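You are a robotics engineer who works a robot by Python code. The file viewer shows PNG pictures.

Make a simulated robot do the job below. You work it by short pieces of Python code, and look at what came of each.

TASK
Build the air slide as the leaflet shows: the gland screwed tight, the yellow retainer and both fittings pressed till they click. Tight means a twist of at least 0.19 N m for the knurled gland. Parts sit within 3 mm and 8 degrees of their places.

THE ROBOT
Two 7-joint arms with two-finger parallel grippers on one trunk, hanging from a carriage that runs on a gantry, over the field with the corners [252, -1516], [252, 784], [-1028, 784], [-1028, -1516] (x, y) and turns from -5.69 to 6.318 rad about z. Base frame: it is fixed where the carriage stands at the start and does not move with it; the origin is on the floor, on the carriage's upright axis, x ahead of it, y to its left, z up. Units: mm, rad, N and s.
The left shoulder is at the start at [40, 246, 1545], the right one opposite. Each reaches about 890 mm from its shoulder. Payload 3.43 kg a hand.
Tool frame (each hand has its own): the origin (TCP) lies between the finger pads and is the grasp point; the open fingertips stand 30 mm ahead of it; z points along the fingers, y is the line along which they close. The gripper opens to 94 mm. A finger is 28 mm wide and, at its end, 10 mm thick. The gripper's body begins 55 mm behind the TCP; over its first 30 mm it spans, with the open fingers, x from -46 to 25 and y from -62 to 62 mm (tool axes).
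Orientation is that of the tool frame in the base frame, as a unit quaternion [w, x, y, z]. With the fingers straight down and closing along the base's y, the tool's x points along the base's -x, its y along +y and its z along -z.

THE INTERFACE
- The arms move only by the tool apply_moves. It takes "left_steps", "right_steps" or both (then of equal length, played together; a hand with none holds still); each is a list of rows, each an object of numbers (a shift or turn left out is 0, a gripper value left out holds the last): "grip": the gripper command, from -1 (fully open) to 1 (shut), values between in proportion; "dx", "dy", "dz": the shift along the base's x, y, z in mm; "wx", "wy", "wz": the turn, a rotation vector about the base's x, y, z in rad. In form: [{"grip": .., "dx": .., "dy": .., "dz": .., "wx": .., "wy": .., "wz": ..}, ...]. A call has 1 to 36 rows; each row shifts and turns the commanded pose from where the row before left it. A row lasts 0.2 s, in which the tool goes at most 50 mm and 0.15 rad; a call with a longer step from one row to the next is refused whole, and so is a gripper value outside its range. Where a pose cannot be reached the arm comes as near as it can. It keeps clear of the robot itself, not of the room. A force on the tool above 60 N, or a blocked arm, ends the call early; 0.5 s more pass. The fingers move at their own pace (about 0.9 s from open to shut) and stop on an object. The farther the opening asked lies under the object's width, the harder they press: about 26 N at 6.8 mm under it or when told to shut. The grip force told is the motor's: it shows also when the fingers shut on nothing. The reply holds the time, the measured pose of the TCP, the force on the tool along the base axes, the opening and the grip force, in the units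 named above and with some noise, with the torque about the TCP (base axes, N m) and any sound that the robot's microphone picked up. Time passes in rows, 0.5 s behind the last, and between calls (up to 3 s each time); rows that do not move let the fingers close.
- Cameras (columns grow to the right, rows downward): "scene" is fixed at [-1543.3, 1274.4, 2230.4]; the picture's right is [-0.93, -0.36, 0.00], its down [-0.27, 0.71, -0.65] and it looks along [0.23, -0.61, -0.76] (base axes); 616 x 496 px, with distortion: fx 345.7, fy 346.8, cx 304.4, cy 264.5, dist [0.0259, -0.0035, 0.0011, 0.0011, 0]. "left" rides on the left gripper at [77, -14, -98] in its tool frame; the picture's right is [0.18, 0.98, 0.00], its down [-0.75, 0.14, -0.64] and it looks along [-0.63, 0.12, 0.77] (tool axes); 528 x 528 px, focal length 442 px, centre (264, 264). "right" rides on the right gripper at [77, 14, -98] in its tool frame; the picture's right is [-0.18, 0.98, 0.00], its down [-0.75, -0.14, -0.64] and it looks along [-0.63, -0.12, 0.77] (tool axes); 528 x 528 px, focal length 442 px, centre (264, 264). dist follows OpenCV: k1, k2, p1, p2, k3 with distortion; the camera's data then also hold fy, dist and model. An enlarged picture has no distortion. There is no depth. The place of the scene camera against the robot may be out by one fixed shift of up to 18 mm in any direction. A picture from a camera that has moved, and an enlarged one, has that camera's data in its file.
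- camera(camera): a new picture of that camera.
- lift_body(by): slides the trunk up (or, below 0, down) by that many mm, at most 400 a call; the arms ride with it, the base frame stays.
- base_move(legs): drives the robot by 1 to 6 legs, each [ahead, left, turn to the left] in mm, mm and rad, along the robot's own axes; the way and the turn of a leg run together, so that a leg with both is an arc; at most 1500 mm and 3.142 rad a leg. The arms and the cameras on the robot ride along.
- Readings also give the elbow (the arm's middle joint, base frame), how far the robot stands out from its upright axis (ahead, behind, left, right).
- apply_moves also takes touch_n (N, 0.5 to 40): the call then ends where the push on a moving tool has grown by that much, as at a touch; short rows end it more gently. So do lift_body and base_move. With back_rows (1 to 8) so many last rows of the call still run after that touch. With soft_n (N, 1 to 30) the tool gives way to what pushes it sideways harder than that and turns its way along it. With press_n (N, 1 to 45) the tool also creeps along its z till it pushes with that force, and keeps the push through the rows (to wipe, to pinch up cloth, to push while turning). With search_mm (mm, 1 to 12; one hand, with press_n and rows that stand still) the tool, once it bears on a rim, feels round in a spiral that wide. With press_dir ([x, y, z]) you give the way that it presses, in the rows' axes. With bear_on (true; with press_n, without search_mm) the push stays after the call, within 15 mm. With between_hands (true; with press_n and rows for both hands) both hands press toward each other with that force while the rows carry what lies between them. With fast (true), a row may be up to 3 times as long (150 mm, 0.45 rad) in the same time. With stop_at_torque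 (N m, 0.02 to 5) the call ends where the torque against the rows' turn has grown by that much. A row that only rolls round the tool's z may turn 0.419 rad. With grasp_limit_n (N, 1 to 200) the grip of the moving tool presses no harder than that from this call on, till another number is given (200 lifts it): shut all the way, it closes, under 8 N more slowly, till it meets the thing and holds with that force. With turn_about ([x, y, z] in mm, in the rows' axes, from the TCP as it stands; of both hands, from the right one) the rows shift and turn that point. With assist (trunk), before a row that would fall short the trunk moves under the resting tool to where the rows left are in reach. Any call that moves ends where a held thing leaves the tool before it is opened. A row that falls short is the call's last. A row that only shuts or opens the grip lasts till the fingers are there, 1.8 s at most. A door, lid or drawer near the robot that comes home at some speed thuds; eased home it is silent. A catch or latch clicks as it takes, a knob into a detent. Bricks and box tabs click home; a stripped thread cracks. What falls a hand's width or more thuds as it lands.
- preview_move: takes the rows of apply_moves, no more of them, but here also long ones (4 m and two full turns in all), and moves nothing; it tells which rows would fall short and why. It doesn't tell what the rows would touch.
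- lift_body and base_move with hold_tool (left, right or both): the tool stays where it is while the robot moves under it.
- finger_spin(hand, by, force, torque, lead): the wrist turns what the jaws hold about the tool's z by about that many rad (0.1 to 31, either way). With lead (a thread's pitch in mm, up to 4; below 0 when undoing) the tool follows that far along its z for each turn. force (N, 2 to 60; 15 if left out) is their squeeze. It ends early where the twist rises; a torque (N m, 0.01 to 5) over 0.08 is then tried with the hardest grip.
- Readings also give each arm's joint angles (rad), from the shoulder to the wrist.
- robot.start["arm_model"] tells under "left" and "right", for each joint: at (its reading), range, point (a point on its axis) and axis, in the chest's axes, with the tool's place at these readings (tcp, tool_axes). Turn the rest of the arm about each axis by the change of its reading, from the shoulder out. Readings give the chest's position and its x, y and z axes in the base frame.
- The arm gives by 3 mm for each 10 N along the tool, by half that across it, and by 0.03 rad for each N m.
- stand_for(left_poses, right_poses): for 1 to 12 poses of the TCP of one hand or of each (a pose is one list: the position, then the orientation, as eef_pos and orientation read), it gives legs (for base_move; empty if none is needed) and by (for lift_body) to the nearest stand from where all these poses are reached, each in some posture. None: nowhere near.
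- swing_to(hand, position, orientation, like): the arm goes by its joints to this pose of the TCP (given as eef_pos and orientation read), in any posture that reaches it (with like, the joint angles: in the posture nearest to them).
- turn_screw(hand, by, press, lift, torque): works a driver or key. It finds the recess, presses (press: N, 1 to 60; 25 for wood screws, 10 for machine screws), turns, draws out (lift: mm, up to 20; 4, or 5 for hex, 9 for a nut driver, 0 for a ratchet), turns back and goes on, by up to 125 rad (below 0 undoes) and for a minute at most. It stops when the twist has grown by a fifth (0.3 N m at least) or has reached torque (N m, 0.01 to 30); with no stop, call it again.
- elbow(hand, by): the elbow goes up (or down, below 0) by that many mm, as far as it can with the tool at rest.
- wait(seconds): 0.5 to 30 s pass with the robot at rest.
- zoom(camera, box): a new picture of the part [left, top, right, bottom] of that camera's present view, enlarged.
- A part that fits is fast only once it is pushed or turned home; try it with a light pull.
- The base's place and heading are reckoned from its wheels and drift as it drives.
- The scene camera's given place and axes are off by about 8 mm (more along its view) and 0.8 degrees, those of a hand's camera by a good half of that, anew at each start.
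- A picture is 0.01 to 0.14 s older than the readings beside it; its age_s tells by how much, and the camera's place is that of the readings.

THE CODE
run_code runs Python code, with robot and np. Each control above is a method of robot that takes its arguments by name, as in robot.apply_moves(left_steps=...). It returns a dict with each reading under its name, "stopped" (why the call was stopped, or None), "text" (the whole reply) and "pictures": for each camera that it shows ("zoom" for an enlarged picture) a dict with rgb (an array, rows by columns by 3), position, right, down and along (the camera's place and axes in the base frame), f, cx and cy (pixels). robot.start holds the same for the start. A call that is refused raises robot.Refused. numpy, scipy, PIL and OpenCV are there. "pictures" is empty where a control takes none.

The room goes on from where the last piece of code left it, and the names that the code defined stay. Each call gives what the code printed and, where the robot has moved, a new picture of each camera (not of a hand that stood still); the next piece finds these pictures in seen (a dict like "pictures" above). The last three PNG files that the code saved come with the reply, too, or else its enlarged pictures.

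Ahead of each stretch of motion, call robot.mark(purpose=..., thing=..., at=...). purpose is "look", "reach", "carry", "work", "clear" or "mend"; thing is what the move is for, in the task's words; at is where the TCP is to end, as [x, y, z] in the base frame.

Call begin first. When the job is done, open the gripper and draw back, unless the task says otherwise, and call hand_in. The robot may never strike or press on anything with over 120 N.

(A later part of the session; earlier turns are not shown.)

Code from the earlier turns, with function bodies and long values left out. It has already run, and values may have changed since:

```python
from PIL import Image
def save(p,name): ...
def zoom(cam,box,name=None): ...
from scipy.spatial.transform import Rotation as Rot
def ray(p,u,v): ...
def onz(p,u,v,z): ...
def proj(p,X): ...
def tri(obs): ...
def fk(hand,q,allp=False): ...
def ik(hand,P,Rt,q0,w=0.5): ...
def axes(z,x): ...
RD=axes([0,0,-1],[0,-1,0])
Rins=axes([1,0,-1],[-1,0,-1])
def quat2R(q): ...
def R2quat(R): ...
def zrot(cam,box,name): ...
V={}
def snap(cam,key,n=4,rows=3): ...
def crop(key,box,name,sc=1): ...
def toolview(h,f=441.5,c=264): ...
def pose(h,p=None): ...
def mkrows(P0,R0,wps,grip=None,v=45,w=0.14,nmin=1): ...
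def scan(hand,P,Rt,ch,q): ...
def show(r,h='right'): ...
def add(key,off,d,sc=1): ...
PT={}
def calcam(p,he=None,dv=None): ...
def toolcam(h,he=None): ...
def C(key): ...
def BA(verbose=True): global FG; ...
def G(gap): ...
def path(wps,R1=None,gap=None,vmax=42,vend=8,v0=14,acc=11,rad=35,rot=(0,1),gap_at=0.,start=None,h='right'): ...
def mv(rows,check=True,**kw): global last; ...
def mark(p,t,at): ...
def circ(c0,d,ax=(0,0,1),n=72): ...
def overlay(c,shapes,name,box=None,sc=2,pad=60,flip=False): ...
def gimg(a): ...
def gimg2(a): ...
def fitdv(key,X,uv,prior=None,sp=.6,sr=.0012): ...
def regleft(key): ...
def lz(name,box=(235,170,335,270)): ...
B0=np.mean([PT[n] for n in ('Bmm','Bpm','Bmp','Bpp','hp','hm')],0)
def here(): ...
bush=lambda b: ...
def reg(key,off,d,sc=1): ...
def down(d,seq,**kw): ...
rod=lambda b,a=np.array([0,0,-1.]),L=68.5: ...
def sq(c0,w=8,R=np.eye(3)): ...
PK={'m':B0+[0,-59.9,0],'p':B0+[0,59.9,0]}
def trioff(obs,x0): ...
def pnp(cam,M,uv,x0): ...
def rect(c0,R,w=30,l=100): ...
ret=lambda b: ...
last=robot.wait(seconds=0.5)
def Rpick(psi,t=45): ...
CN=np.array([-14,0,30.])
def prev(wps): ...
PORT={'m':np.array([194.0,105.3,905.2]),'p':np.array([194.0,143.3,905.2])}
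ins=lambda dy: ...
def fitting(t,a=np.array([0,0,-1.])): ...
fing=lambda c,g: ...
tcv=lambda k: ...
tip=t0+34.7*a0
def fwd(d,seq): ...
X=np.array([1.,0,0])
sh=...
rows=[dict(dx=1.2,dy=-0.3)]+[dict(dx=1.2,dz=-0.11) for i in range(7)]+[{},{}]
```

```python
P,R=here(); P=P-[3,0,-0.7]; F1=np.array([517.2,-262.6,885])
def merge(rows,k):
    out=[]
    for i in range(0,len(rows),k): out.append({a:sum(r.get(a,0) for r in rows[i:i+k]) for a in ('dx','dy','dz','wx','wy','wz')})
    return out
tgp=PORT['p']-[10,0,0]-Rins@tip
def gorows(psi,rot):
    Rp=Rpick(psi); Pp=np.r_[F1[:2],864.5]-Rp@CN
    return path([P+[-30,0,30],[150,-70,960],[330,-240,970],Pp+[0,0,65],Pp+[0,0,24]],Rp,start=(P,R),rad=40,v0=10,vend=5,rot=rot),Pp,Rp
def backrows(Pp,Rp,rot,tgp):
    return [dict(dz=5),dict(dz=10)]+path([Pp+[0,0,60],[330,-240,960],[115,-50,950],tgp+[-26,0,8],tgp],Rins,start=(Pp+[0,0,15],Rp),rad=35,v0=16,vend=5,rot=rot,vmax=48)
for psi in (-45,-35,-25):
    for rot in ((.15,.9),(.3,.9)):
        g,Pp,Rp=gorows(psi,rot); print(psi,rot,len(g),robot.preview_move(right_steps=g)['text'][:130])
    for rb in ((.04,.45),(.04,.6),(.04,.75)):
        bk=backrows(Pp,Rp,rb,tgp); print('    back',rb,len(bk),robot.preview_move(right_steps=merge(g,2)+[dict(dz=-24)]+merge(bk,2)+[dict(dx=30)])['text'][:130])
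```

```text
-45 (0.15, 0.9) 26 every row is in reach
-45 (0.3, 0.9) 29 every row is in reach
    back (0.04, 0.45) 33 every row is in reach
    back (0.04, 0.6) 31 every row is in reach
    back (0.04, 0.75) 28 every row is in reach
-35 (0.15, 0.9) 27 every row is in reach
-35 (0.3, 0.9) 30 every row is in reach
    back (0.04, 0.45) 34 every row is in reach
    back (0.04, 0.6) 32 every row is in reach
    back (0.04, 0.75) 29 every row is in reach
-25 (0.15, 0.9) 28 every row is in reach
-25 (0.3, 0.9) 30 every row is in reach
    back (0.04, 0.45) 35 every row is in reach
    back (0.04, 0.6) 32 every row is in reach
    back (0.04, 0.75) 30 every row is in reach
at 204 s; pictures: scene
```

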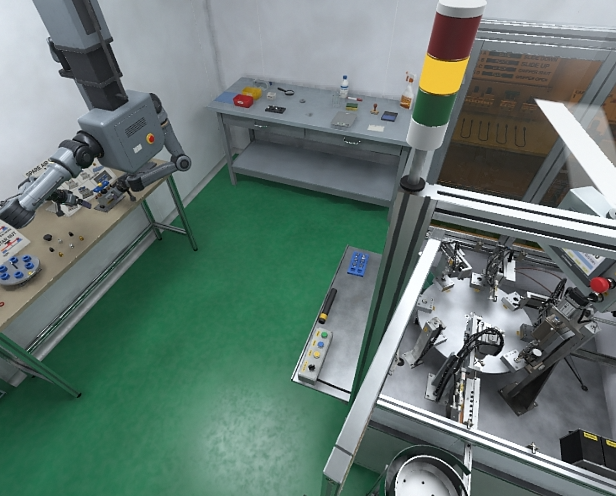

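```python
def clearance(rows,P,R):
    S=[([14,20,30],3),([-14,20,30],3),([14,-20,30],3),([-14,-20,30],3),([77,14,-98],40),([0,0,-190],65),([0,0,-120],55)]+[([x,y,z],3) for x in (-46,25) for y in (-62,62) for z in (-55,-85)]
    L=np.array([[365+.573*h,y,850+h] for h in np.arange(0,265,8) for y in np.arange(-100,100,10)]); out=[]
    bd=lambda X,lo,hi: np.linalg.norm(np.maximum(0,np.maximum(np.array(lo)-X,X-np.array(hi))))
    for r_ in rows:
        P=P+[r_.get(a,0) for a in ('dx','dy','dz')]; R=Rot.from_rotvec([r_.get(a,0) for a in ('wx','wy','wz')]).as_matrix()@R
        out.append(np.min([[np.linalg.norm(L-(P+R@s),axis=1).min()-q,bd(P+R@s,[194,56,850],[254,193,990])-q,(P+R@s)[2]-q-850,bd(P+R@s,[211,-322,850],[328,-70,874])-q] for s,q in S],0))
    return np.min(out,0)
g,Pp1,Rp1=gorows(-35,(.15,.9)); cz=clearance(g,P,R); print('leaflet, slide, table, rack',cz); assert cz[0]>20 and cz[2]>20 and cz[3]>20
mark('clear','first fitting',P+[-30,0,30]); mv([{'grip':G(32)}],check=False)
P,R=here(); g,Pp1,Rp1=gorows(-35,(.15,.9))
mark('reach','second fitting',Pp1); mv(g)
snap('right','r34'); c=C('r34'); overlay(c,fitting(F1),'a.png',sc=2,pad=130); lz('b.png',(200,150,360,310))
```

```text
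leaflet, slide, table, rack [42.52 14.92 35.5  48.6 ]
stopped: None | t 204.8 | F [-0.4, 0.1, -0.5] T [0.0, -0.03, 0.0] | gap 31.5 gf 0.0 | pos [157.7, 104.2, 917.4] | q [-0.251, 0.154, -1.08, 1.883, 1.178, -0.672, -0.154] | chest [-155.3, 130.9, 1407.5]
  > left_mean force: [-0.29, -0.03, 0.15]
  > right_mean force: [0.65, 0.3, -0.03]
  > right joints allow a turn about the tool's z of: [2.269, -2.967]
  campose [156.99 106.68 916.73] z [0.7093, 0.0004, -0.7049] x [-0.7049, 0.0008, -0.7093]
stopped: None | t 210.6 | F [0.2, 0.0, -0.5] T [0.01, -0.04, -0.02] | gap 31.5 gf 0.0 | pos [506.8, -255.6, 919.1] | q [0.726, 0.635, -1.07, 1.121, -0.227, -0.932, -1.435] | chest [-155.3, 130.9, 1407.7]
  > right joints allow a turn about the tool's z of: [4.712, -2.967]
  campose [ 504.47 -255.48  918.24] z [0.5828, -0.4025, -0.7059] x [0.5773, -0.4063, 0.7083]
a.png box (832, 689, 1267, 1129) sc 2
at 211 s; pictures: scene, right, a.png, b.png
```

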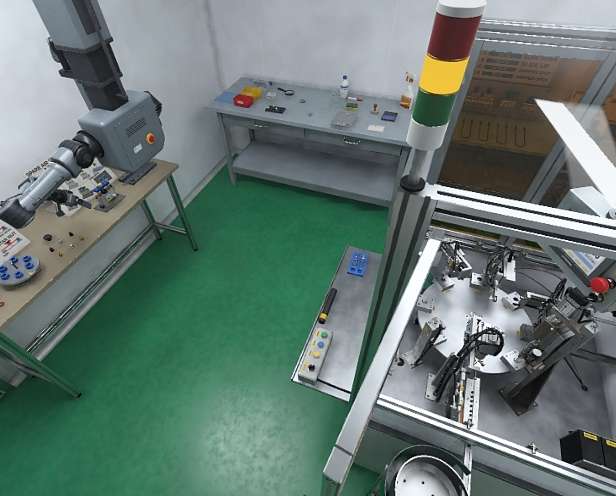

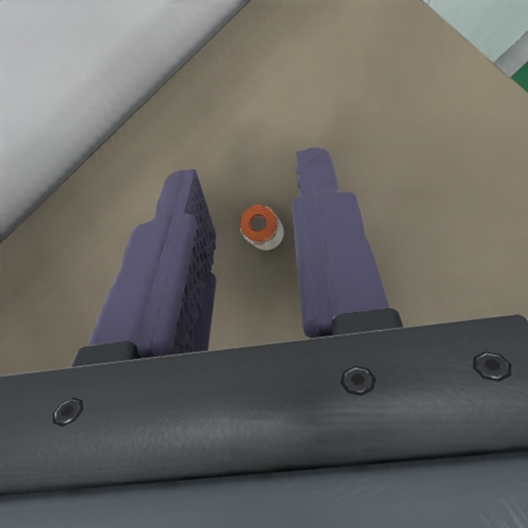

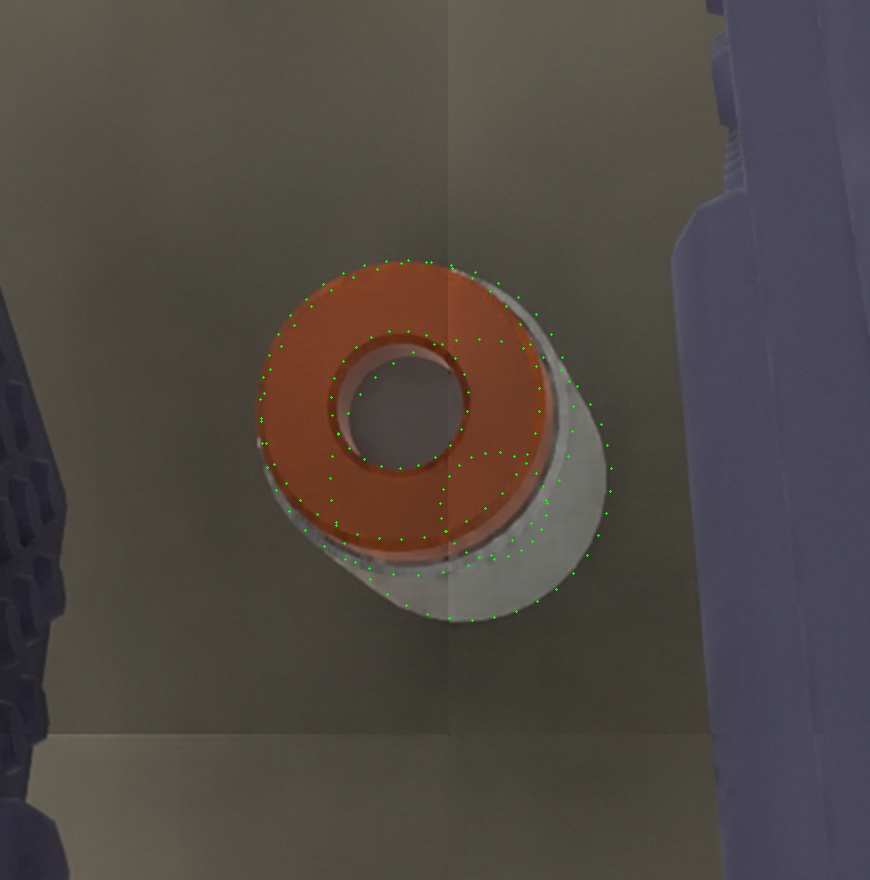

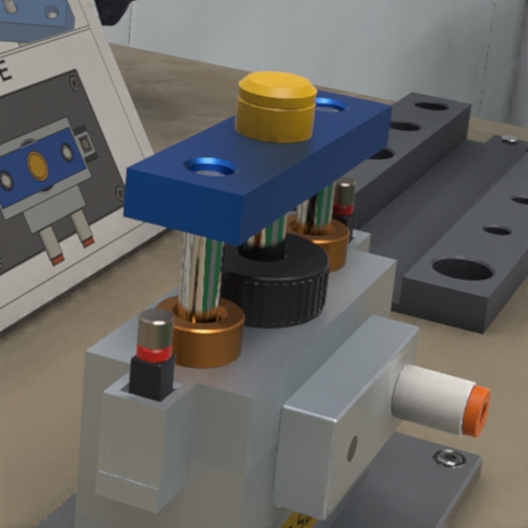

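```python
f=onz(c,832+399/2,689+404/2,885); tg=np.r_[f[:2],864.5]-Rp1@CN
mv(path([tg],Rp1,start=(c['P']+[0,0,0.2],c['R']),v0=7,vend=3,acc=5))
snap('right','r35'); c=C('r35'); print(c['R'].T@(f-c['P'])); overlay(c,fitting(f),'a.png',sc=2,pad=110)
```

```text
stopped: None | t 211.8 | F [-0.2, -0.1, 0.0] T [-0.01, -0.02, 0.0] | gap 31.5 gf 0.1 | pos [508.7, -258.4, 897.2] | q [0.737, 0.602, -1.096, 1.044, -0.206, -0.894, -1.442] | chest [-155.6, 130.7, 1400.7]
  > right joints allow a turn about the tool's z of: [5.061, -2.967]
  campose [ 508.94 -258.49  895.98] z [0.5767, -0.4074, -0.7081] x [0.5819, -0.4036, 0.7061]
[-1.42 -1.47 14.07]
a.png box (806, 718, 1230, 1141) sc 2
at 212 s; pictures: scene, right, a.png
```

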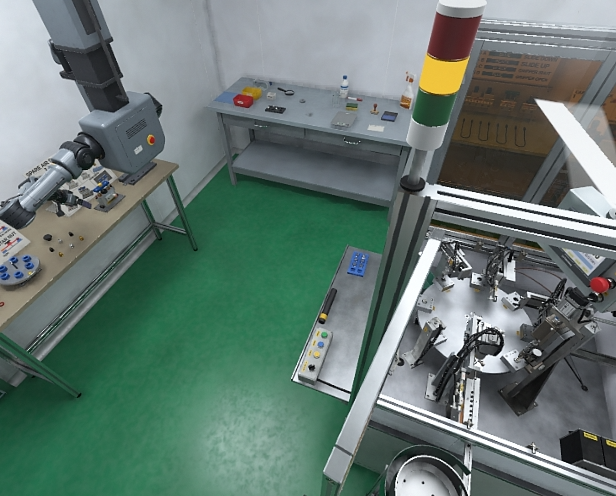

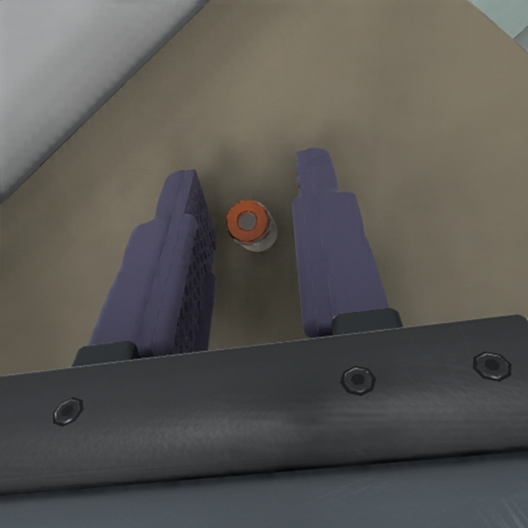

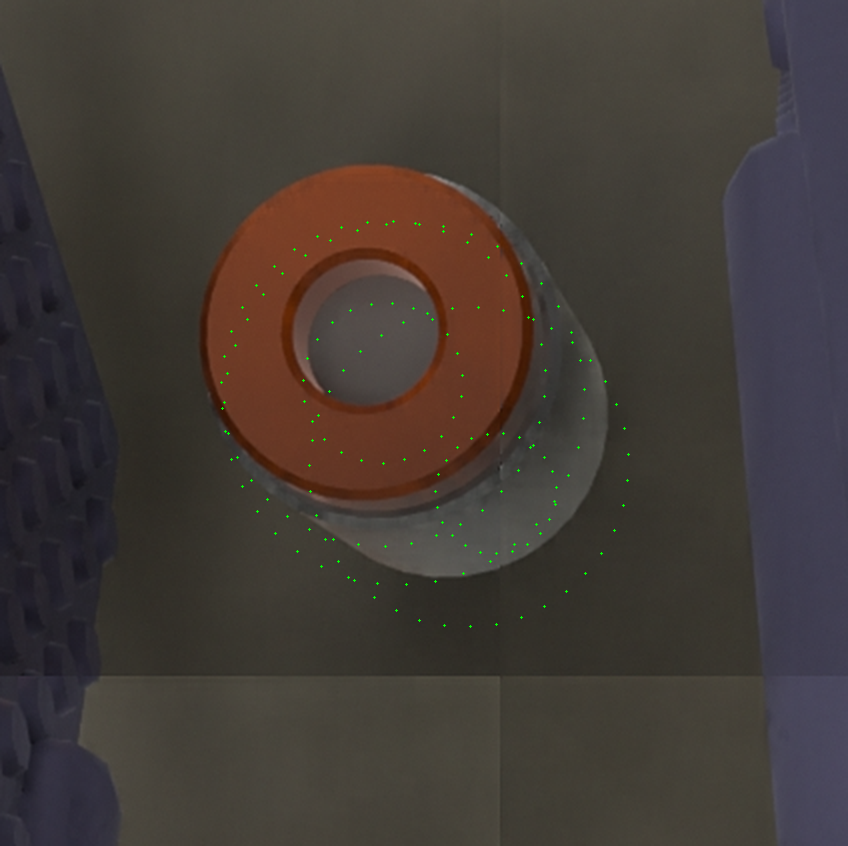

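```python
f=onz(c,806+364/2,718+331/2,885); t0=c['R'].T@(f-c['P']); a0=c['R'].T@[0,0,-1.]; print(t0,a0)
dd=c['R'][:,1]*(t0[1]+0.1); t0[1]=-0.1
mv([{'dx':float(dd[0]),'dy':float(dd[1])},{},{'grip':1.0}],check=False); assert 12<last['right_finger_gap']<16
snap('right','r36'); overlay(tcv('r36'),fitting(t0,a0),'c.png',sc=2,pad=60)
P,R=here(); tip=t0+35.2*a0; tg=PORT['p']-[10,0,0]-Rins@tip+[-0.5,0,1]; print(tg)
rows=backrows(P,R,(.04,.65),tg); cz=clearance(rows,P,R); print(len(rows),cz); assert cz.min()>15
mark('carry','second fitting to its port',tg+[20,0,0])
PP,RR=P,R; dm=[]
for r_ in rows:
    PP=PP+[r_.get(a,0) for a in ('dx','dy','dz')]; RR=Rot.from_rotvec([r_.get(a,0) for a in ('wx','wy','wz')]).as_matrix()@RR; dm.append((PP+RR@tip).round())
print(np.array(dm[-9:]))
assert all(np.linalg.norm(q-[169,105,905])>25 for q in dm)
mv(rows)
snap('right','r37'); snap('left','l37'); regleft('l37'); c=C('r37')
sh=fitting(c['P']+c['R']@t0,c['R']@a0)+[circ(PORT['p'],7.2,(1,0,0),30)]+fitting(PORT['m']-[25,0,0],X)[:2]
overlay(c,sh+[np.array([PT[n] for n in ('Bpm','Kp','Ppm')])],'a.png',sc=1.3,pad=70); overlay(C('l37'),sh,'b.png',sc=3.5,pad=40)
```

```text
[ 0.12 -1.95 15.61] [-0.71 -0.    0.71]
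stopped: None | t 213.2 | F [-0.4, 0.2, -0.8] T [-0.01, -0.01, 0.0] | gap 13.3 gf 25.8 | pos [510.4, -255.3, 896.0] | q [0.74, 0.593, -1.098, 1.035, -0.206, -0.894, -1.443] | chest [-155.6, 130.7, 1400.7]
  > left_mean force: [-0.14, 0.22, 0.33]
  > right_mean force: [0.07, 0.12, -0.11]
  > right joints allow a turn about the tool's z of: [5.061, -2.967]
  campose [ 509.63 -256.32  897.73] z [0.5751, -0.4057, -0.7104] x [0.5839, -0.4047, 0.7038]
c.png box (870, 739, 1191, 1066) sc 2
[137.35 143.55 917.37]
31 [35.25 22.54 17.32 39.81]
[[202. -84. 940.]
 [184. -70. 940.]
 [162. -30. 936.]
 [160.  17. 930.]
 [159.  63. 924.]
 [158. 104. 919.]
 [158. 135. 915.]
 [174. 143. 909.]
 [184. 143. 906.]]
Traceback (most recent call last):
  File "code78", line 12, in <module>
    assert all(np.linalg.norm(q-[169,105,905])>25 for q in dm)
           ~~~^^^^^^^^^^^^^^^^^^^^^^^^^^^^^^^^^^^^^^^^^^^^^^^^
AssertionError
at 213 s; pictures: scene, right, c.png
```

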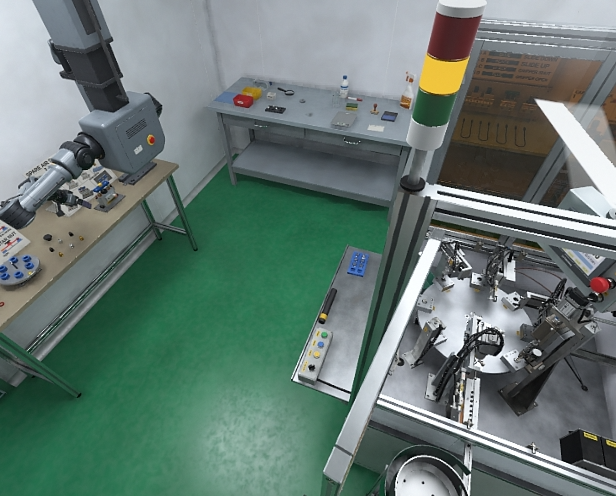

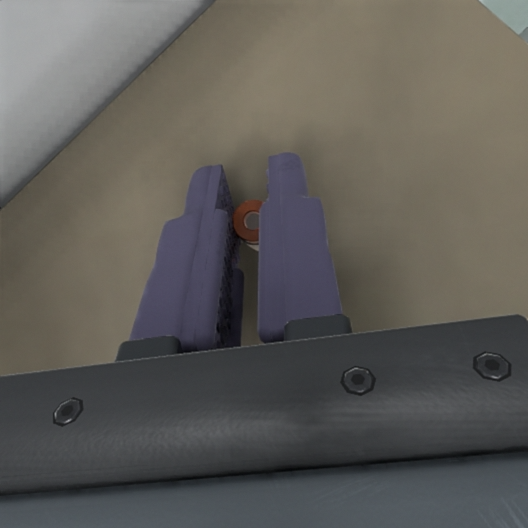

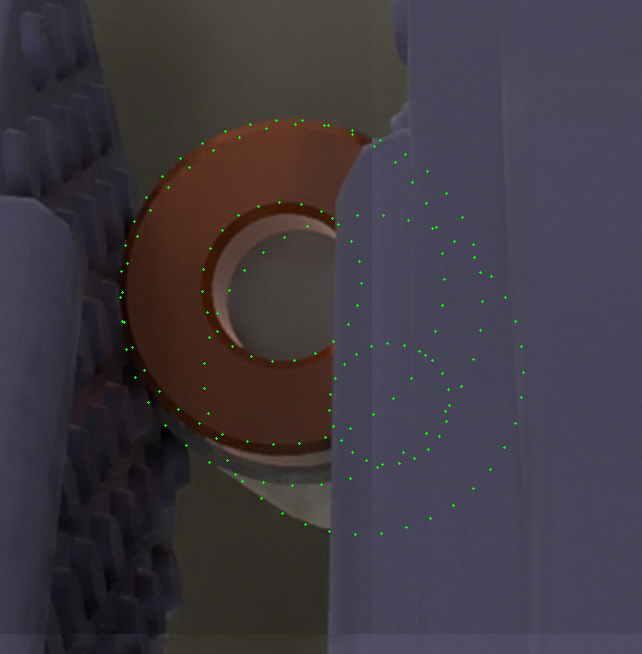

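```python
rows=[dict(dz=5),dict(dz=10)]+path([P+[0,0,60],[330,-240,960],[108,-50,952],tg+[-38,0,16],tg],Rins,start=(P+[0,0,15],R),rad=35,v0=16,vend=4,acc=8,rot=(.04,.65),vmax=48)
cz=clearance(rows,P,R); print(len(rows),cz); assert cz.min()>15 and len(rows)<=36
mark('carry','second fitting to its port',tg+[20,0,0])
mv(rows)
snap('right','r37'); snap('left','l37'); regleft('l37'); c=C('r37')
sh=fitting(c['P']+c['R']@t0,c['R']@a0)+[circ(PORT['p'],7.2,(1,0,0),30)]+fitting(PORT['m']-[25,0,0],X)[:2]
overlay(c,sh+[np.array([PT[n] for n in ('Bpm','Km','Ppm')])],'a.png',sc=1.1,pad=70); overlay(C('l37'),sh,'b.png',sc=3.5,pad=40)
```

```text
32 [35.25 22.54 17.32 40.68]
stopped: None | t 220.5 | F [0.2, 0.4, -0.4] T [0.01, -0.01, 0.0] | gap 13.3 gf 25.9 | pos [138.5, 143.6, 917.0] | q [-0.504, -0.117, -0.885, 1.866, 1.014, -0.456, -0.379] | chest [-155.7, 130.7, 1400.9]
  > right joints allow a turn about the tool's z of: [0.0, -2.793]
  campose [136.7  143.39 916.41] z [0.7018, -0.0005, -0.7124] x [-0.7124, 0.0021, -0.7018]
l37 dv [-0.26 -0.72  0.7 ] [-0.52  0.35  1.12] res [0.4 1.8 0.1 0.4 0.6 0.3 0.3 0.6 0.3]
a.png box (515, 729, 1621, 1223) sc 1.1
b.png box (748, 561, 1060, 806) sc 3.5
at 220 s; pictures: scene, right, a.png, b.png
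```

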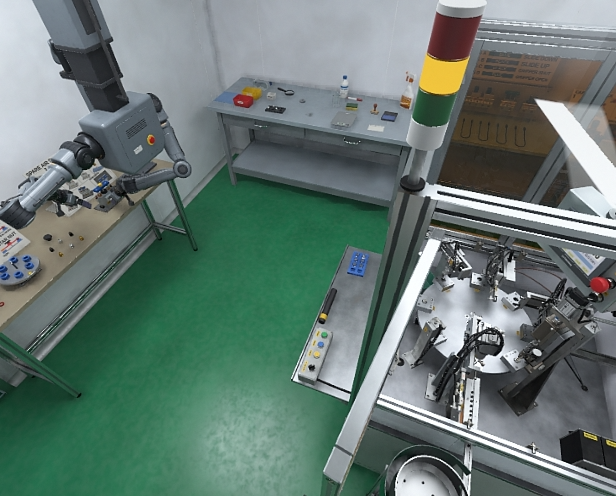

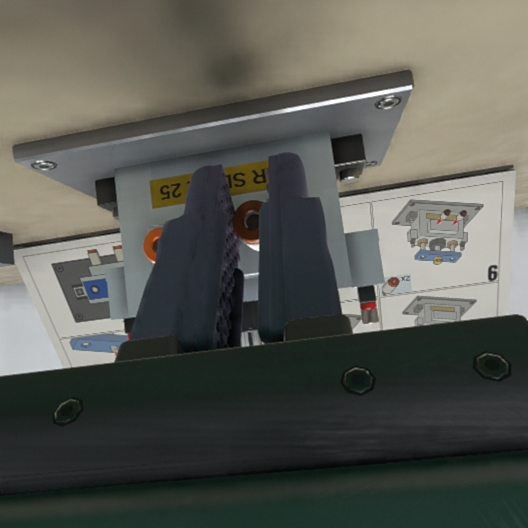

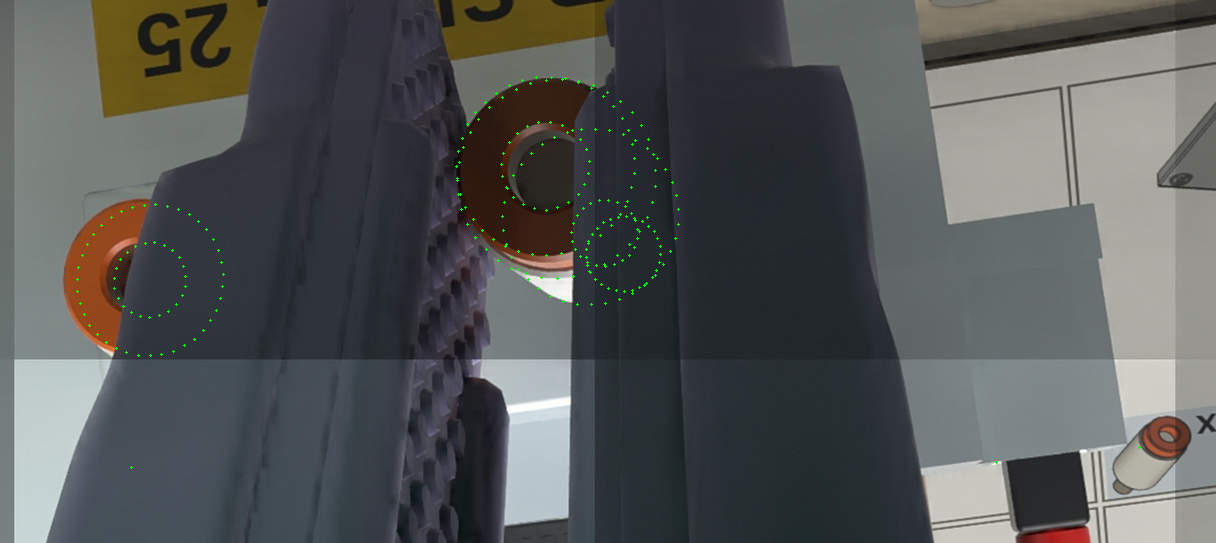

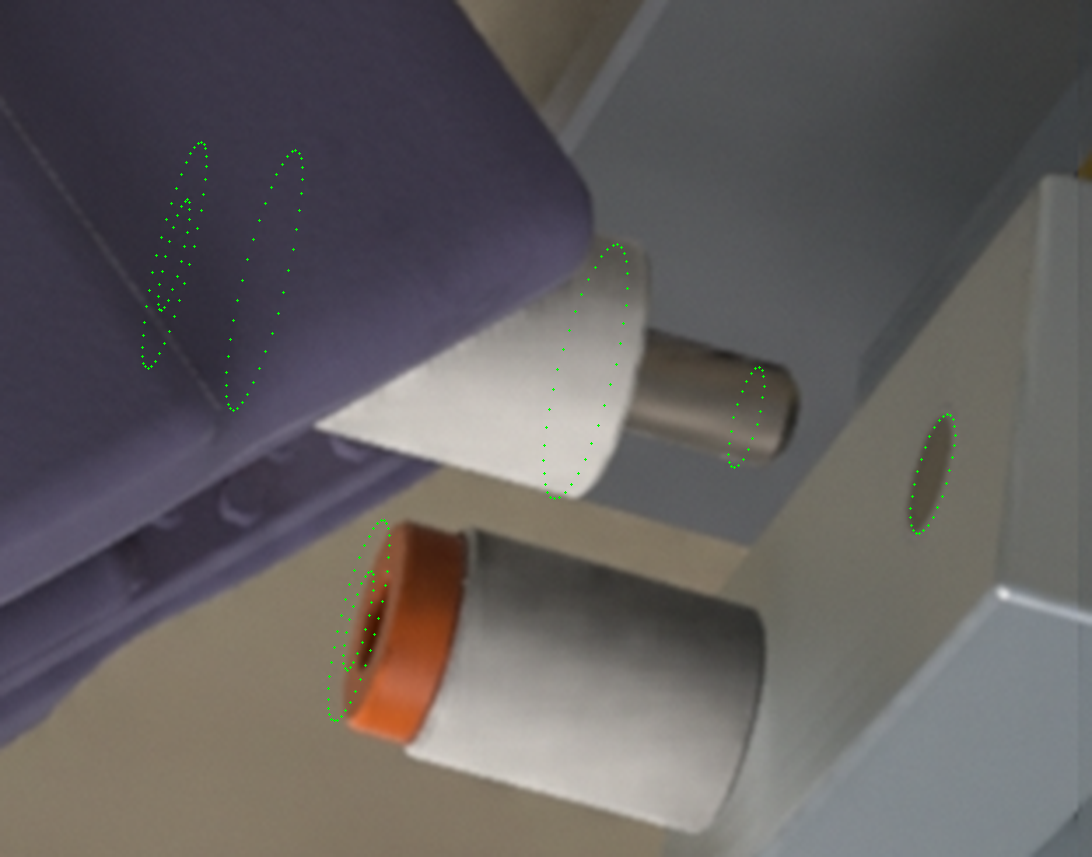

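```python
PT['col']=PORT['m']-[24,0,0]
c=reg('r37',(515,729),dict(col=(140,277),Ppm=(1127,445),Bpm=(984,461)),1.1); cl=C('l37')
tip=t0+34.2*a0; s_=c['P']+c['R']@tip; s2,e=tri([(c,*proj(c,s_)),(cl,748+772/3.5,561+413/3.5)]); print(s_,s2,e,c['R']@a0)
d=PORT['p']-s2; print(d)
overlay(c,[circ(PT['bs'],10),circ(PT['bs2'],10),circ(PT['col'],13,X),np.array([PT[n] for n in ('Bpm','Km','Ppm','Pmm')])],'a.png',sc=0.9,pad=40)
rows=fwd(d,[4,3,2.5,2,2,2,1.5,1.5,1.5,1.5]); rows[0]['wy']=-0.008
print(robot.preview_move(right_steps=rows+[dict(dx=15)])['text'])
```

```text
r37 dv [0.08 1.2  0.45] [-0.68  0.27  0.28] res [0.9 0.5 1. ]
[181.84 144.28 905.33] [183.47 144.17 904.91] [0.16, 0.16] [ 1.   -0.01 -0.01]
[10.53 -0.87  0.29]
a.png box (91, 348, 1644, 1317) sc 0.9
every row is in reach
at 220 s; pictures: scene, a.png
```

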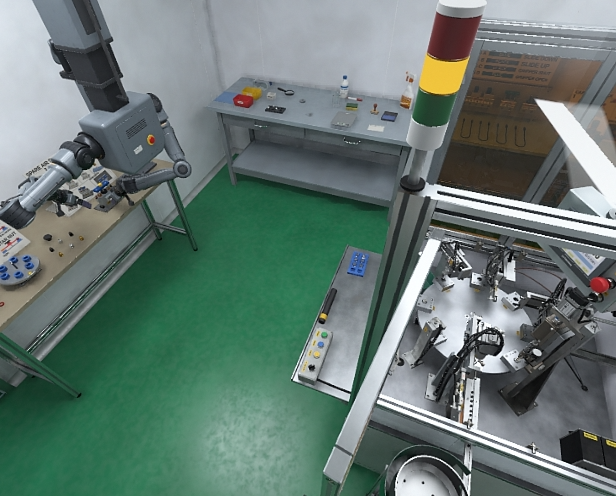

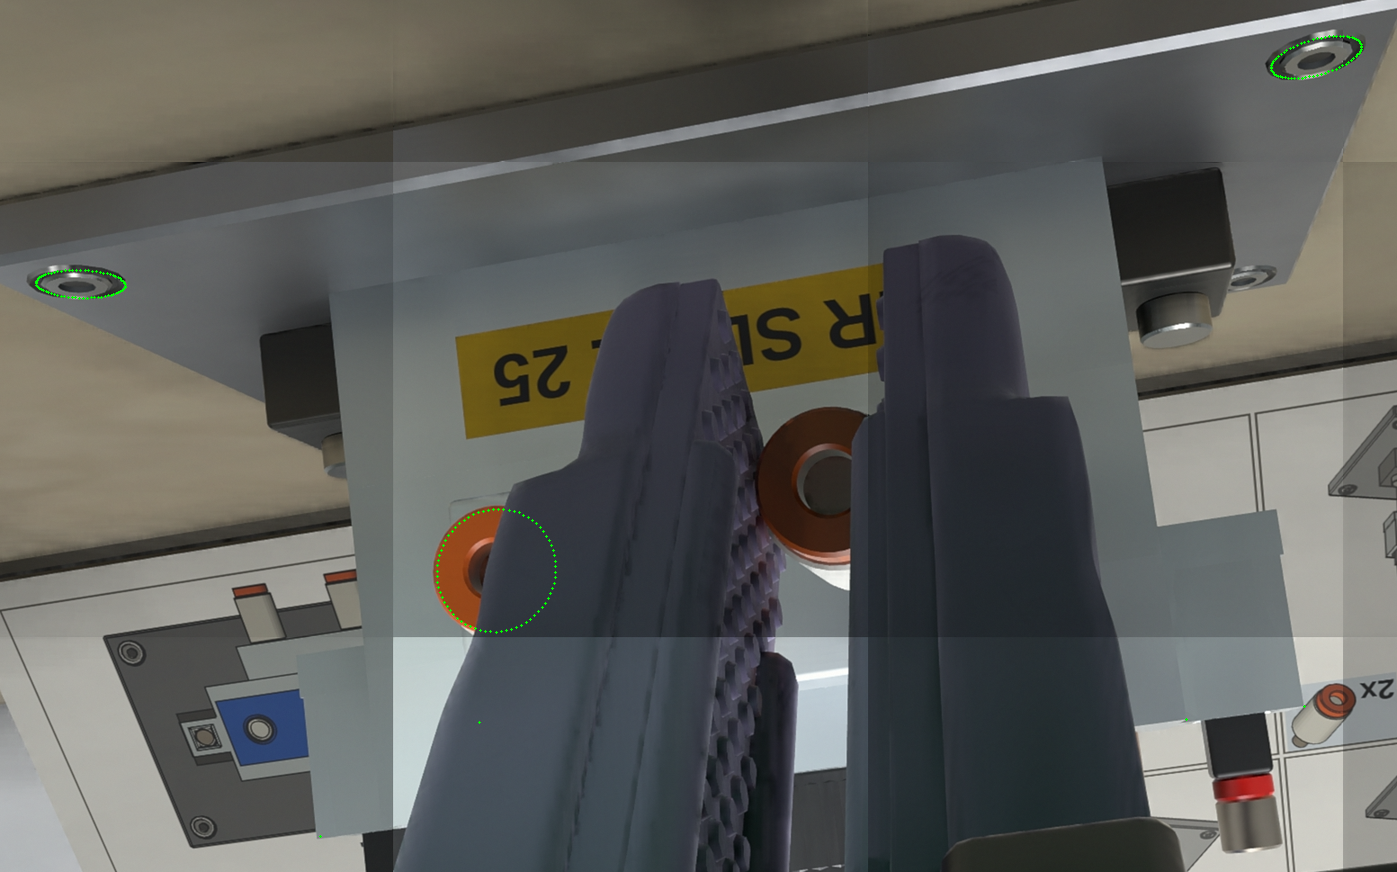

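```python
rows[0]['dy']=-1.1
mv(rows,touch_n=5,turn_about=(s2-c['P']).tolist()); lz('a.png',(200,130,280,210))
```

```text
stopped: stopped in row 9 (right hand): the force on the tool changed by as much as was asked; the commanded pose now lies on the row's line, as far along as the tool got | t 222.8 | F [-0.9, -1.1, 0.0] T [0.0, 0.01, 0.0] | gap 13.3 gf 25.7 | pos [152.7, 144.0, 917.9] | q [-0.475, -0.126, -0.864, 1.852, 0.995, -0.473, -0.374] | chest [-155.7, 130.6, 1400.9]
  > right joints allow a turn about the tool's z of: [0.0, -2.793]
  > stopped in row 9 (right hand): the force on the tool changed by as much as was asked; the commanded pose now lies on the row's line, as far along as the tool got
  campose [152.02 143.89 917.41] z [0.7066, 0.0025, -0.7076] x [-0.7076, 0.0033, -0.7066]
at 223 s; pictures: scene, right, a.png
```

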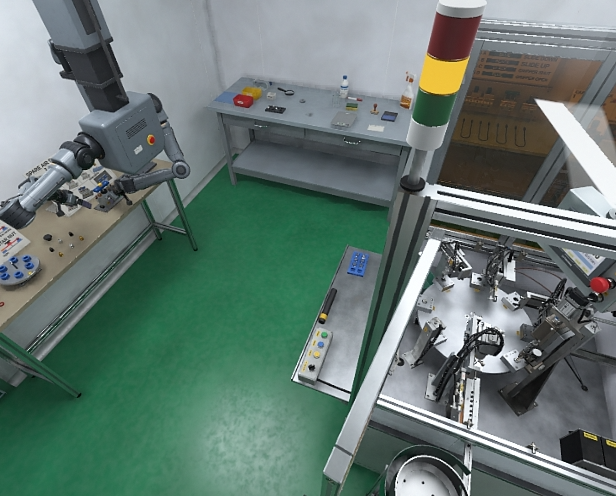

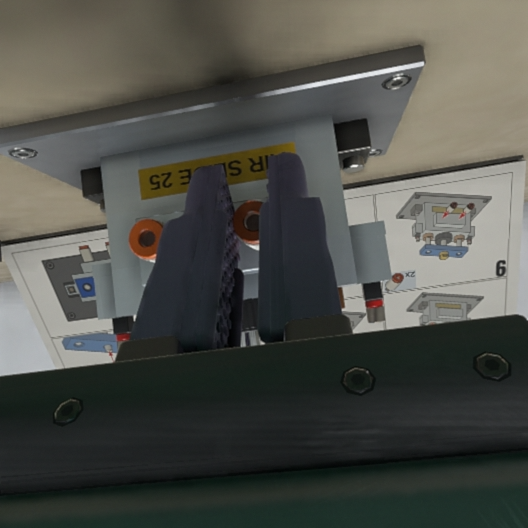

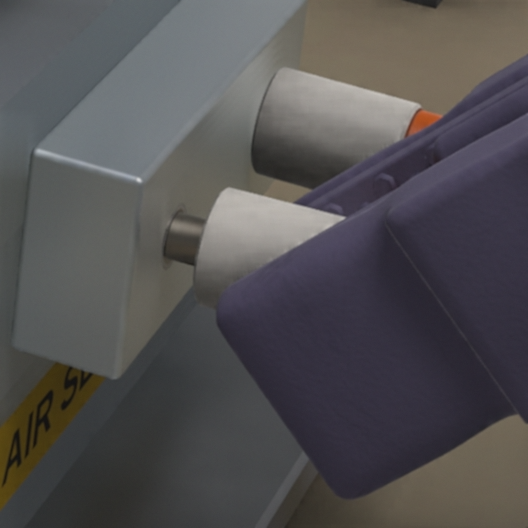

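```python
mark('work','press the second fitting till it clicks',[158.5,143.4,917])
mv([dict(dy=-0.3,dz=0.2),dict(dy=-0.3,dz=0.3),dict(dy=-0.2,dz=0.2)]+[{} for i in range(5)],press_n=20,press_dir=[1,0,0],check=False); lz('a.png',(200,130,280,210))
```

```text
stopped: None | t 224.5 | F [-20.2, 0.0, 3.2] T [0.03, 0.03, -0.07] | gap 13.3 gf 25.7 | pos [159.1, 143.2, 918.0] | q [-0.456, -0.136, -0.848, 1.848, 0.991, -0.499, -0.384] | chest [-159.3, 130.7, 1400.5]
  > left_mean force: [0.15, -0.15, 0.12]
  > right_mean force: [-14.38, 0.23, 1.1]
  > right joints allow a turn about the tool's z of: [0.0, -2.967]
  > heard: snap
  campose [157.98 144.47 917.06] z [0.6984, 0.0055, -0.7157] x [-0.7157, 0.0021, -0.6984]
at 225 s; pictures: scene, right, left, a.png
```

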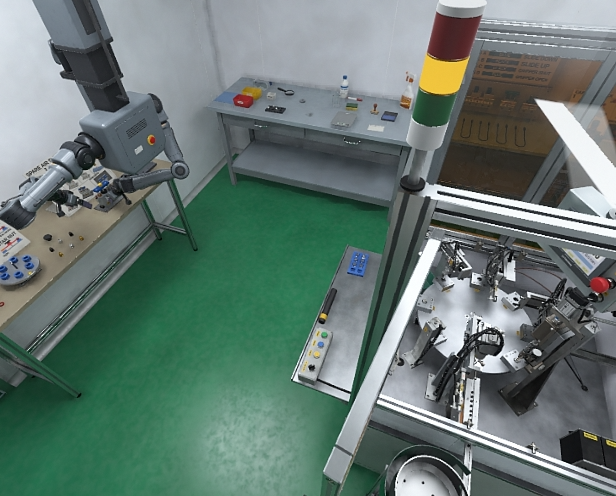

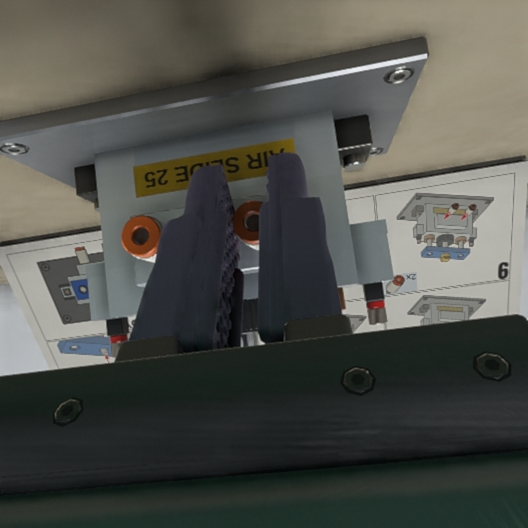

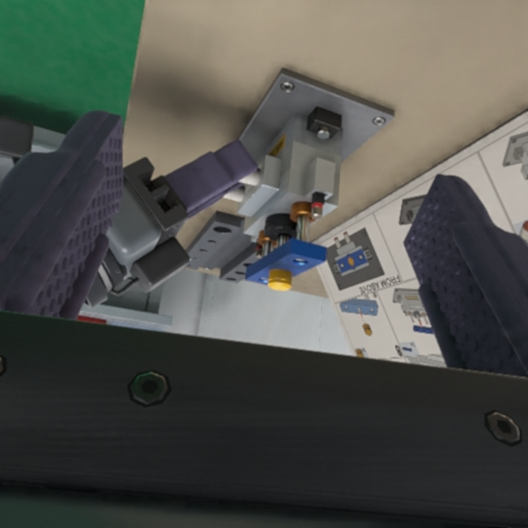

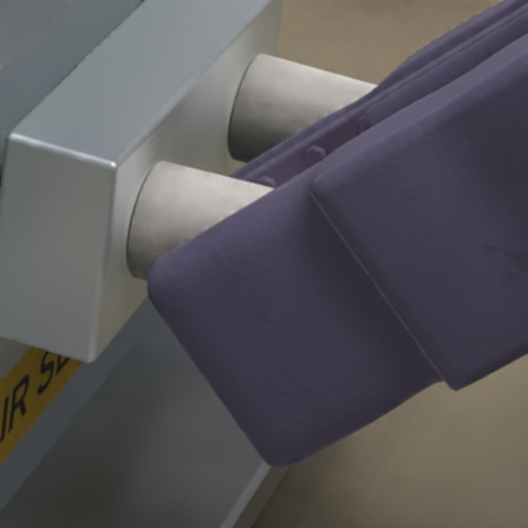

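```python
mark('work','light pull on the second fitting',[158,143.4,917])
mv([{} for i in range(8)],press_n=5,press_dir=[-1,0,0],check=False); lz('a.png',(200,130,280,210))
P,R=here()
for e in ([-70,-20,60],[-60,-25,70]):
    print(robot.preview_move(right_steps=path([P+[-32,0,30],P+e],Rins,start=(P,R)))['text'])
```

```text
stopped: None | t 226.3 | F [5.4, 2.5, -5.4] T [0.03, 0.15, 0.12] | gap 13.3 gf 26.1 | pos [158.8, 143.1, 917.7] | q [-0.468, -0.127, -0.853, 1.852, 0.984, -0.485, -0.375] | chest [-155.1, 131.2, 1400.3]
  > left_mean force: [0.05, -0.06, 0.07]
  > right_mean force: [2.49, 1.8, -4.49]
  > right joints allow a turn about the tool's z of: [0.0, -2.793]
  campose [159.57 142.89 917.78] z [0.7071, 0.0053, -0.7071] x [-0.7071, 0.003, -0.7071]
every row is in reach
every row is in reach
at 226 s; pictures: scene, left, a.png
```

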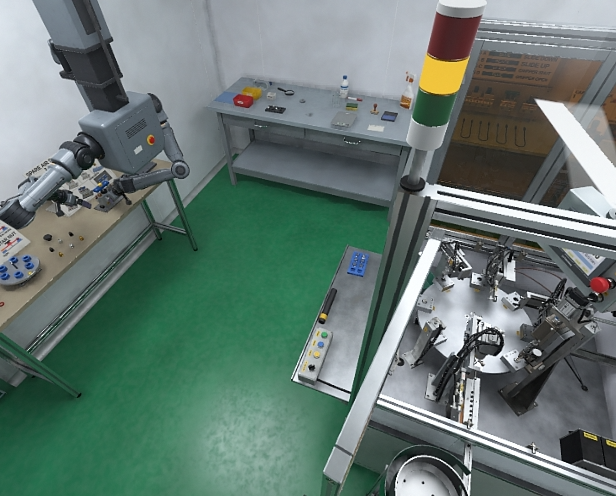

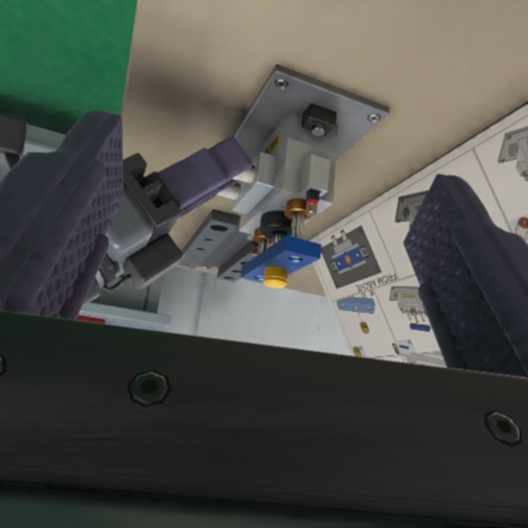

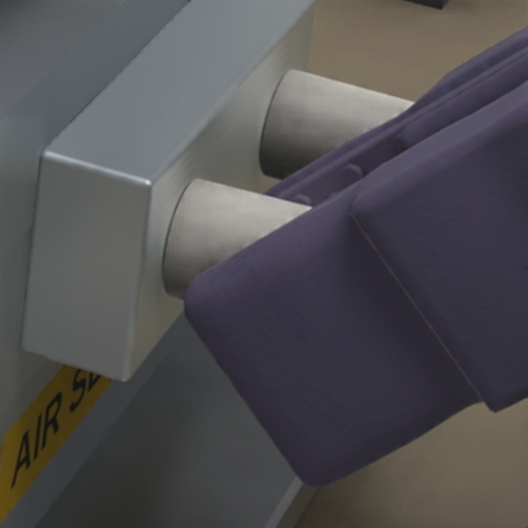

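```python
mark('clear','second fitting and the finished air slide',P+[-80,-25,60])
mv([{'grip':G(21)}],check=False)
P,R=here(); mv(path([P+[-34,0,28],P+[-78,-25,58]],Rins,start=(P,R),gap=94,gap_at=.45,v0=8)+[{},{}])
snap('right','r38'); snap('left','l38'); regleft('l38'); cl=C('l38')
Z=np.array([0,0,1.]); top=np.r_[B0[:2],976]
sh=[rect(top,RD),circ(top+14*Z,16),circ(top,20),circ(PT['hp']+10*Z,21.4),circ(PT['hm']+10*Z,21.4),circ(B0,36),circ(PK['p']+18.5*Z,7.4,n=24),circ(PK['m']+18.5*Z,7.4,n=24)]+[circ(PORT[k]-24*X,13,X,30) for k in 'mp']+[circ(PORT[k],15,X,30) for k in 'mp']
overlay(cl,sh,'a.png',sc=1.7,pad=40)
Image.fromarray(V['r38']['rgb'][::-1,::-1]).crop((350,200,1750,1584)).resize((910,900),Image.LANCZOS).save('b.png'); zoom('scene',[20,130,190,260],'c.png');
```

```text
stopped: None | t 227.6 | F [0.2, 0.3, 0.0] T [0.02, 0.01, 0.0] | gap 20.7 gf 0.0 | pos [157.3, 142.0, 917.3] | q [-0.468, -0.126, -0.853, 1.852, 0.984, -0.485, -0.374] | chest [-155.6, 130.9, 1400.3]
  > left_mean force: [-0.12, 0.01, -0.16]
  > right_mean force: [0.25, -0.01, -0.48]
  > right joints allow a turn about the tool's z of: [0.0, -2.793]
  campose [157.59 142.91 916.94] z [0.7069, 0.0058, -0.7073] x [-0.7073, 0.0008, -0.7069]
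stopped: None | t 229.2 | F [-0.3, 0.5, 0.5] T [-0.02, -0.01, 0.01] | gap 93.9 gf 0.2 | pos [77.5, 118.8, 976.3] | q [-0.682, -0.038, -1.007, 2.133, 1.143, -0.37, -0.546] | chest [-155.6, 130.9, 1400.3]
  > left_mean force: [0.22, -0.27, -0.13]
  > right_mean force: [-0.08, -0.2, 0.23]
  > right joints allow a turn about the tool's z of: [1.047, -2.443]
  campose [ 75.66 118.95 975.8 ] z [0.709, -0.0111, -0.7051] x [-0.7052, 0.0009, -0.709]
l38 dv [-0.12 -0.63  0.37] [0.14 0.6  0.68] res [0.4 0.2 0.1 0.5 0.1 0.1 0.4 0.3]
a.png box (805, 592, 1324, 1190) sc 1.7
at 229 s; pictures: scene, right, a.png, b.png, c.png
```

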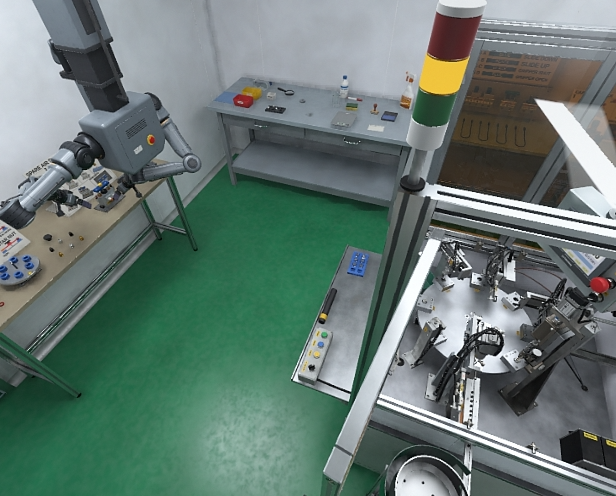

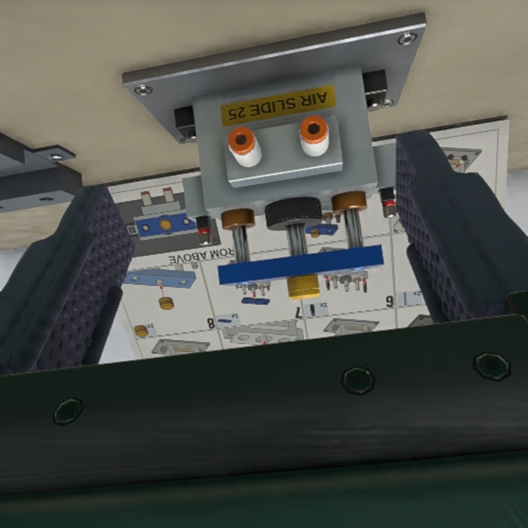

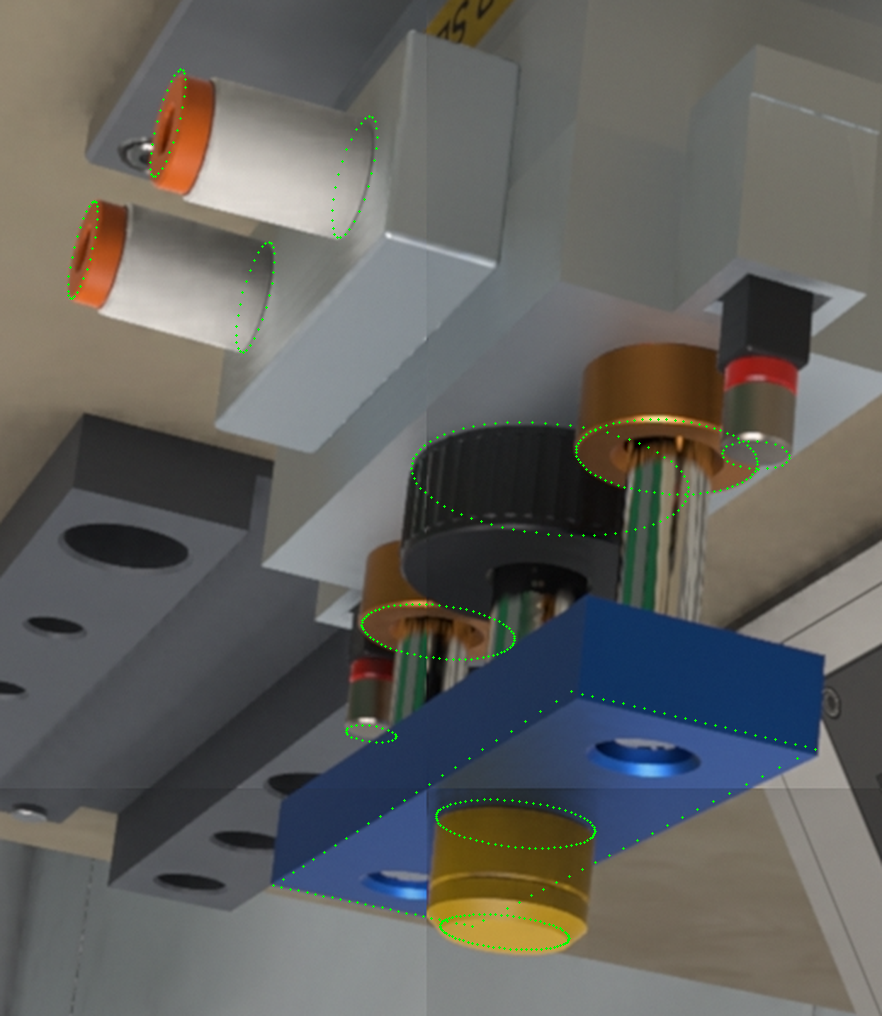

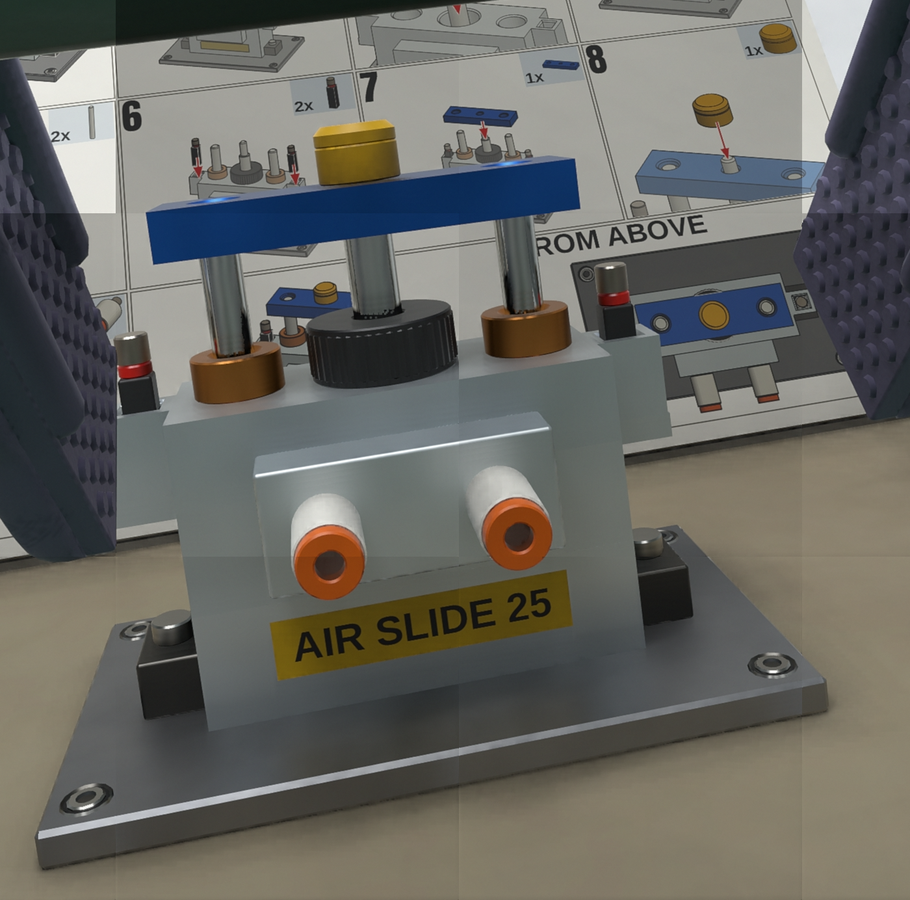

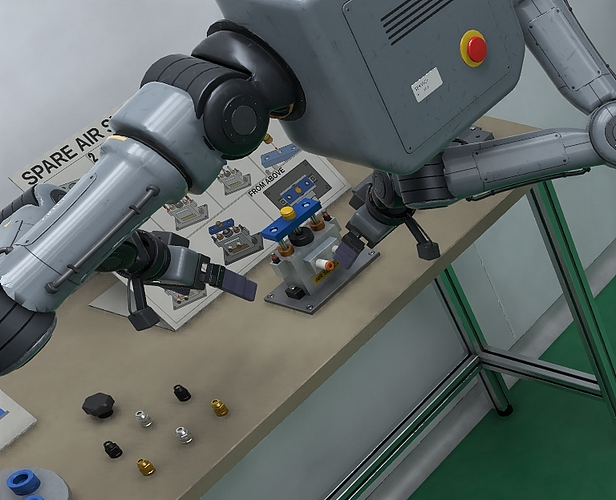

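Request:
hand_in()

```text
Handed in.
```

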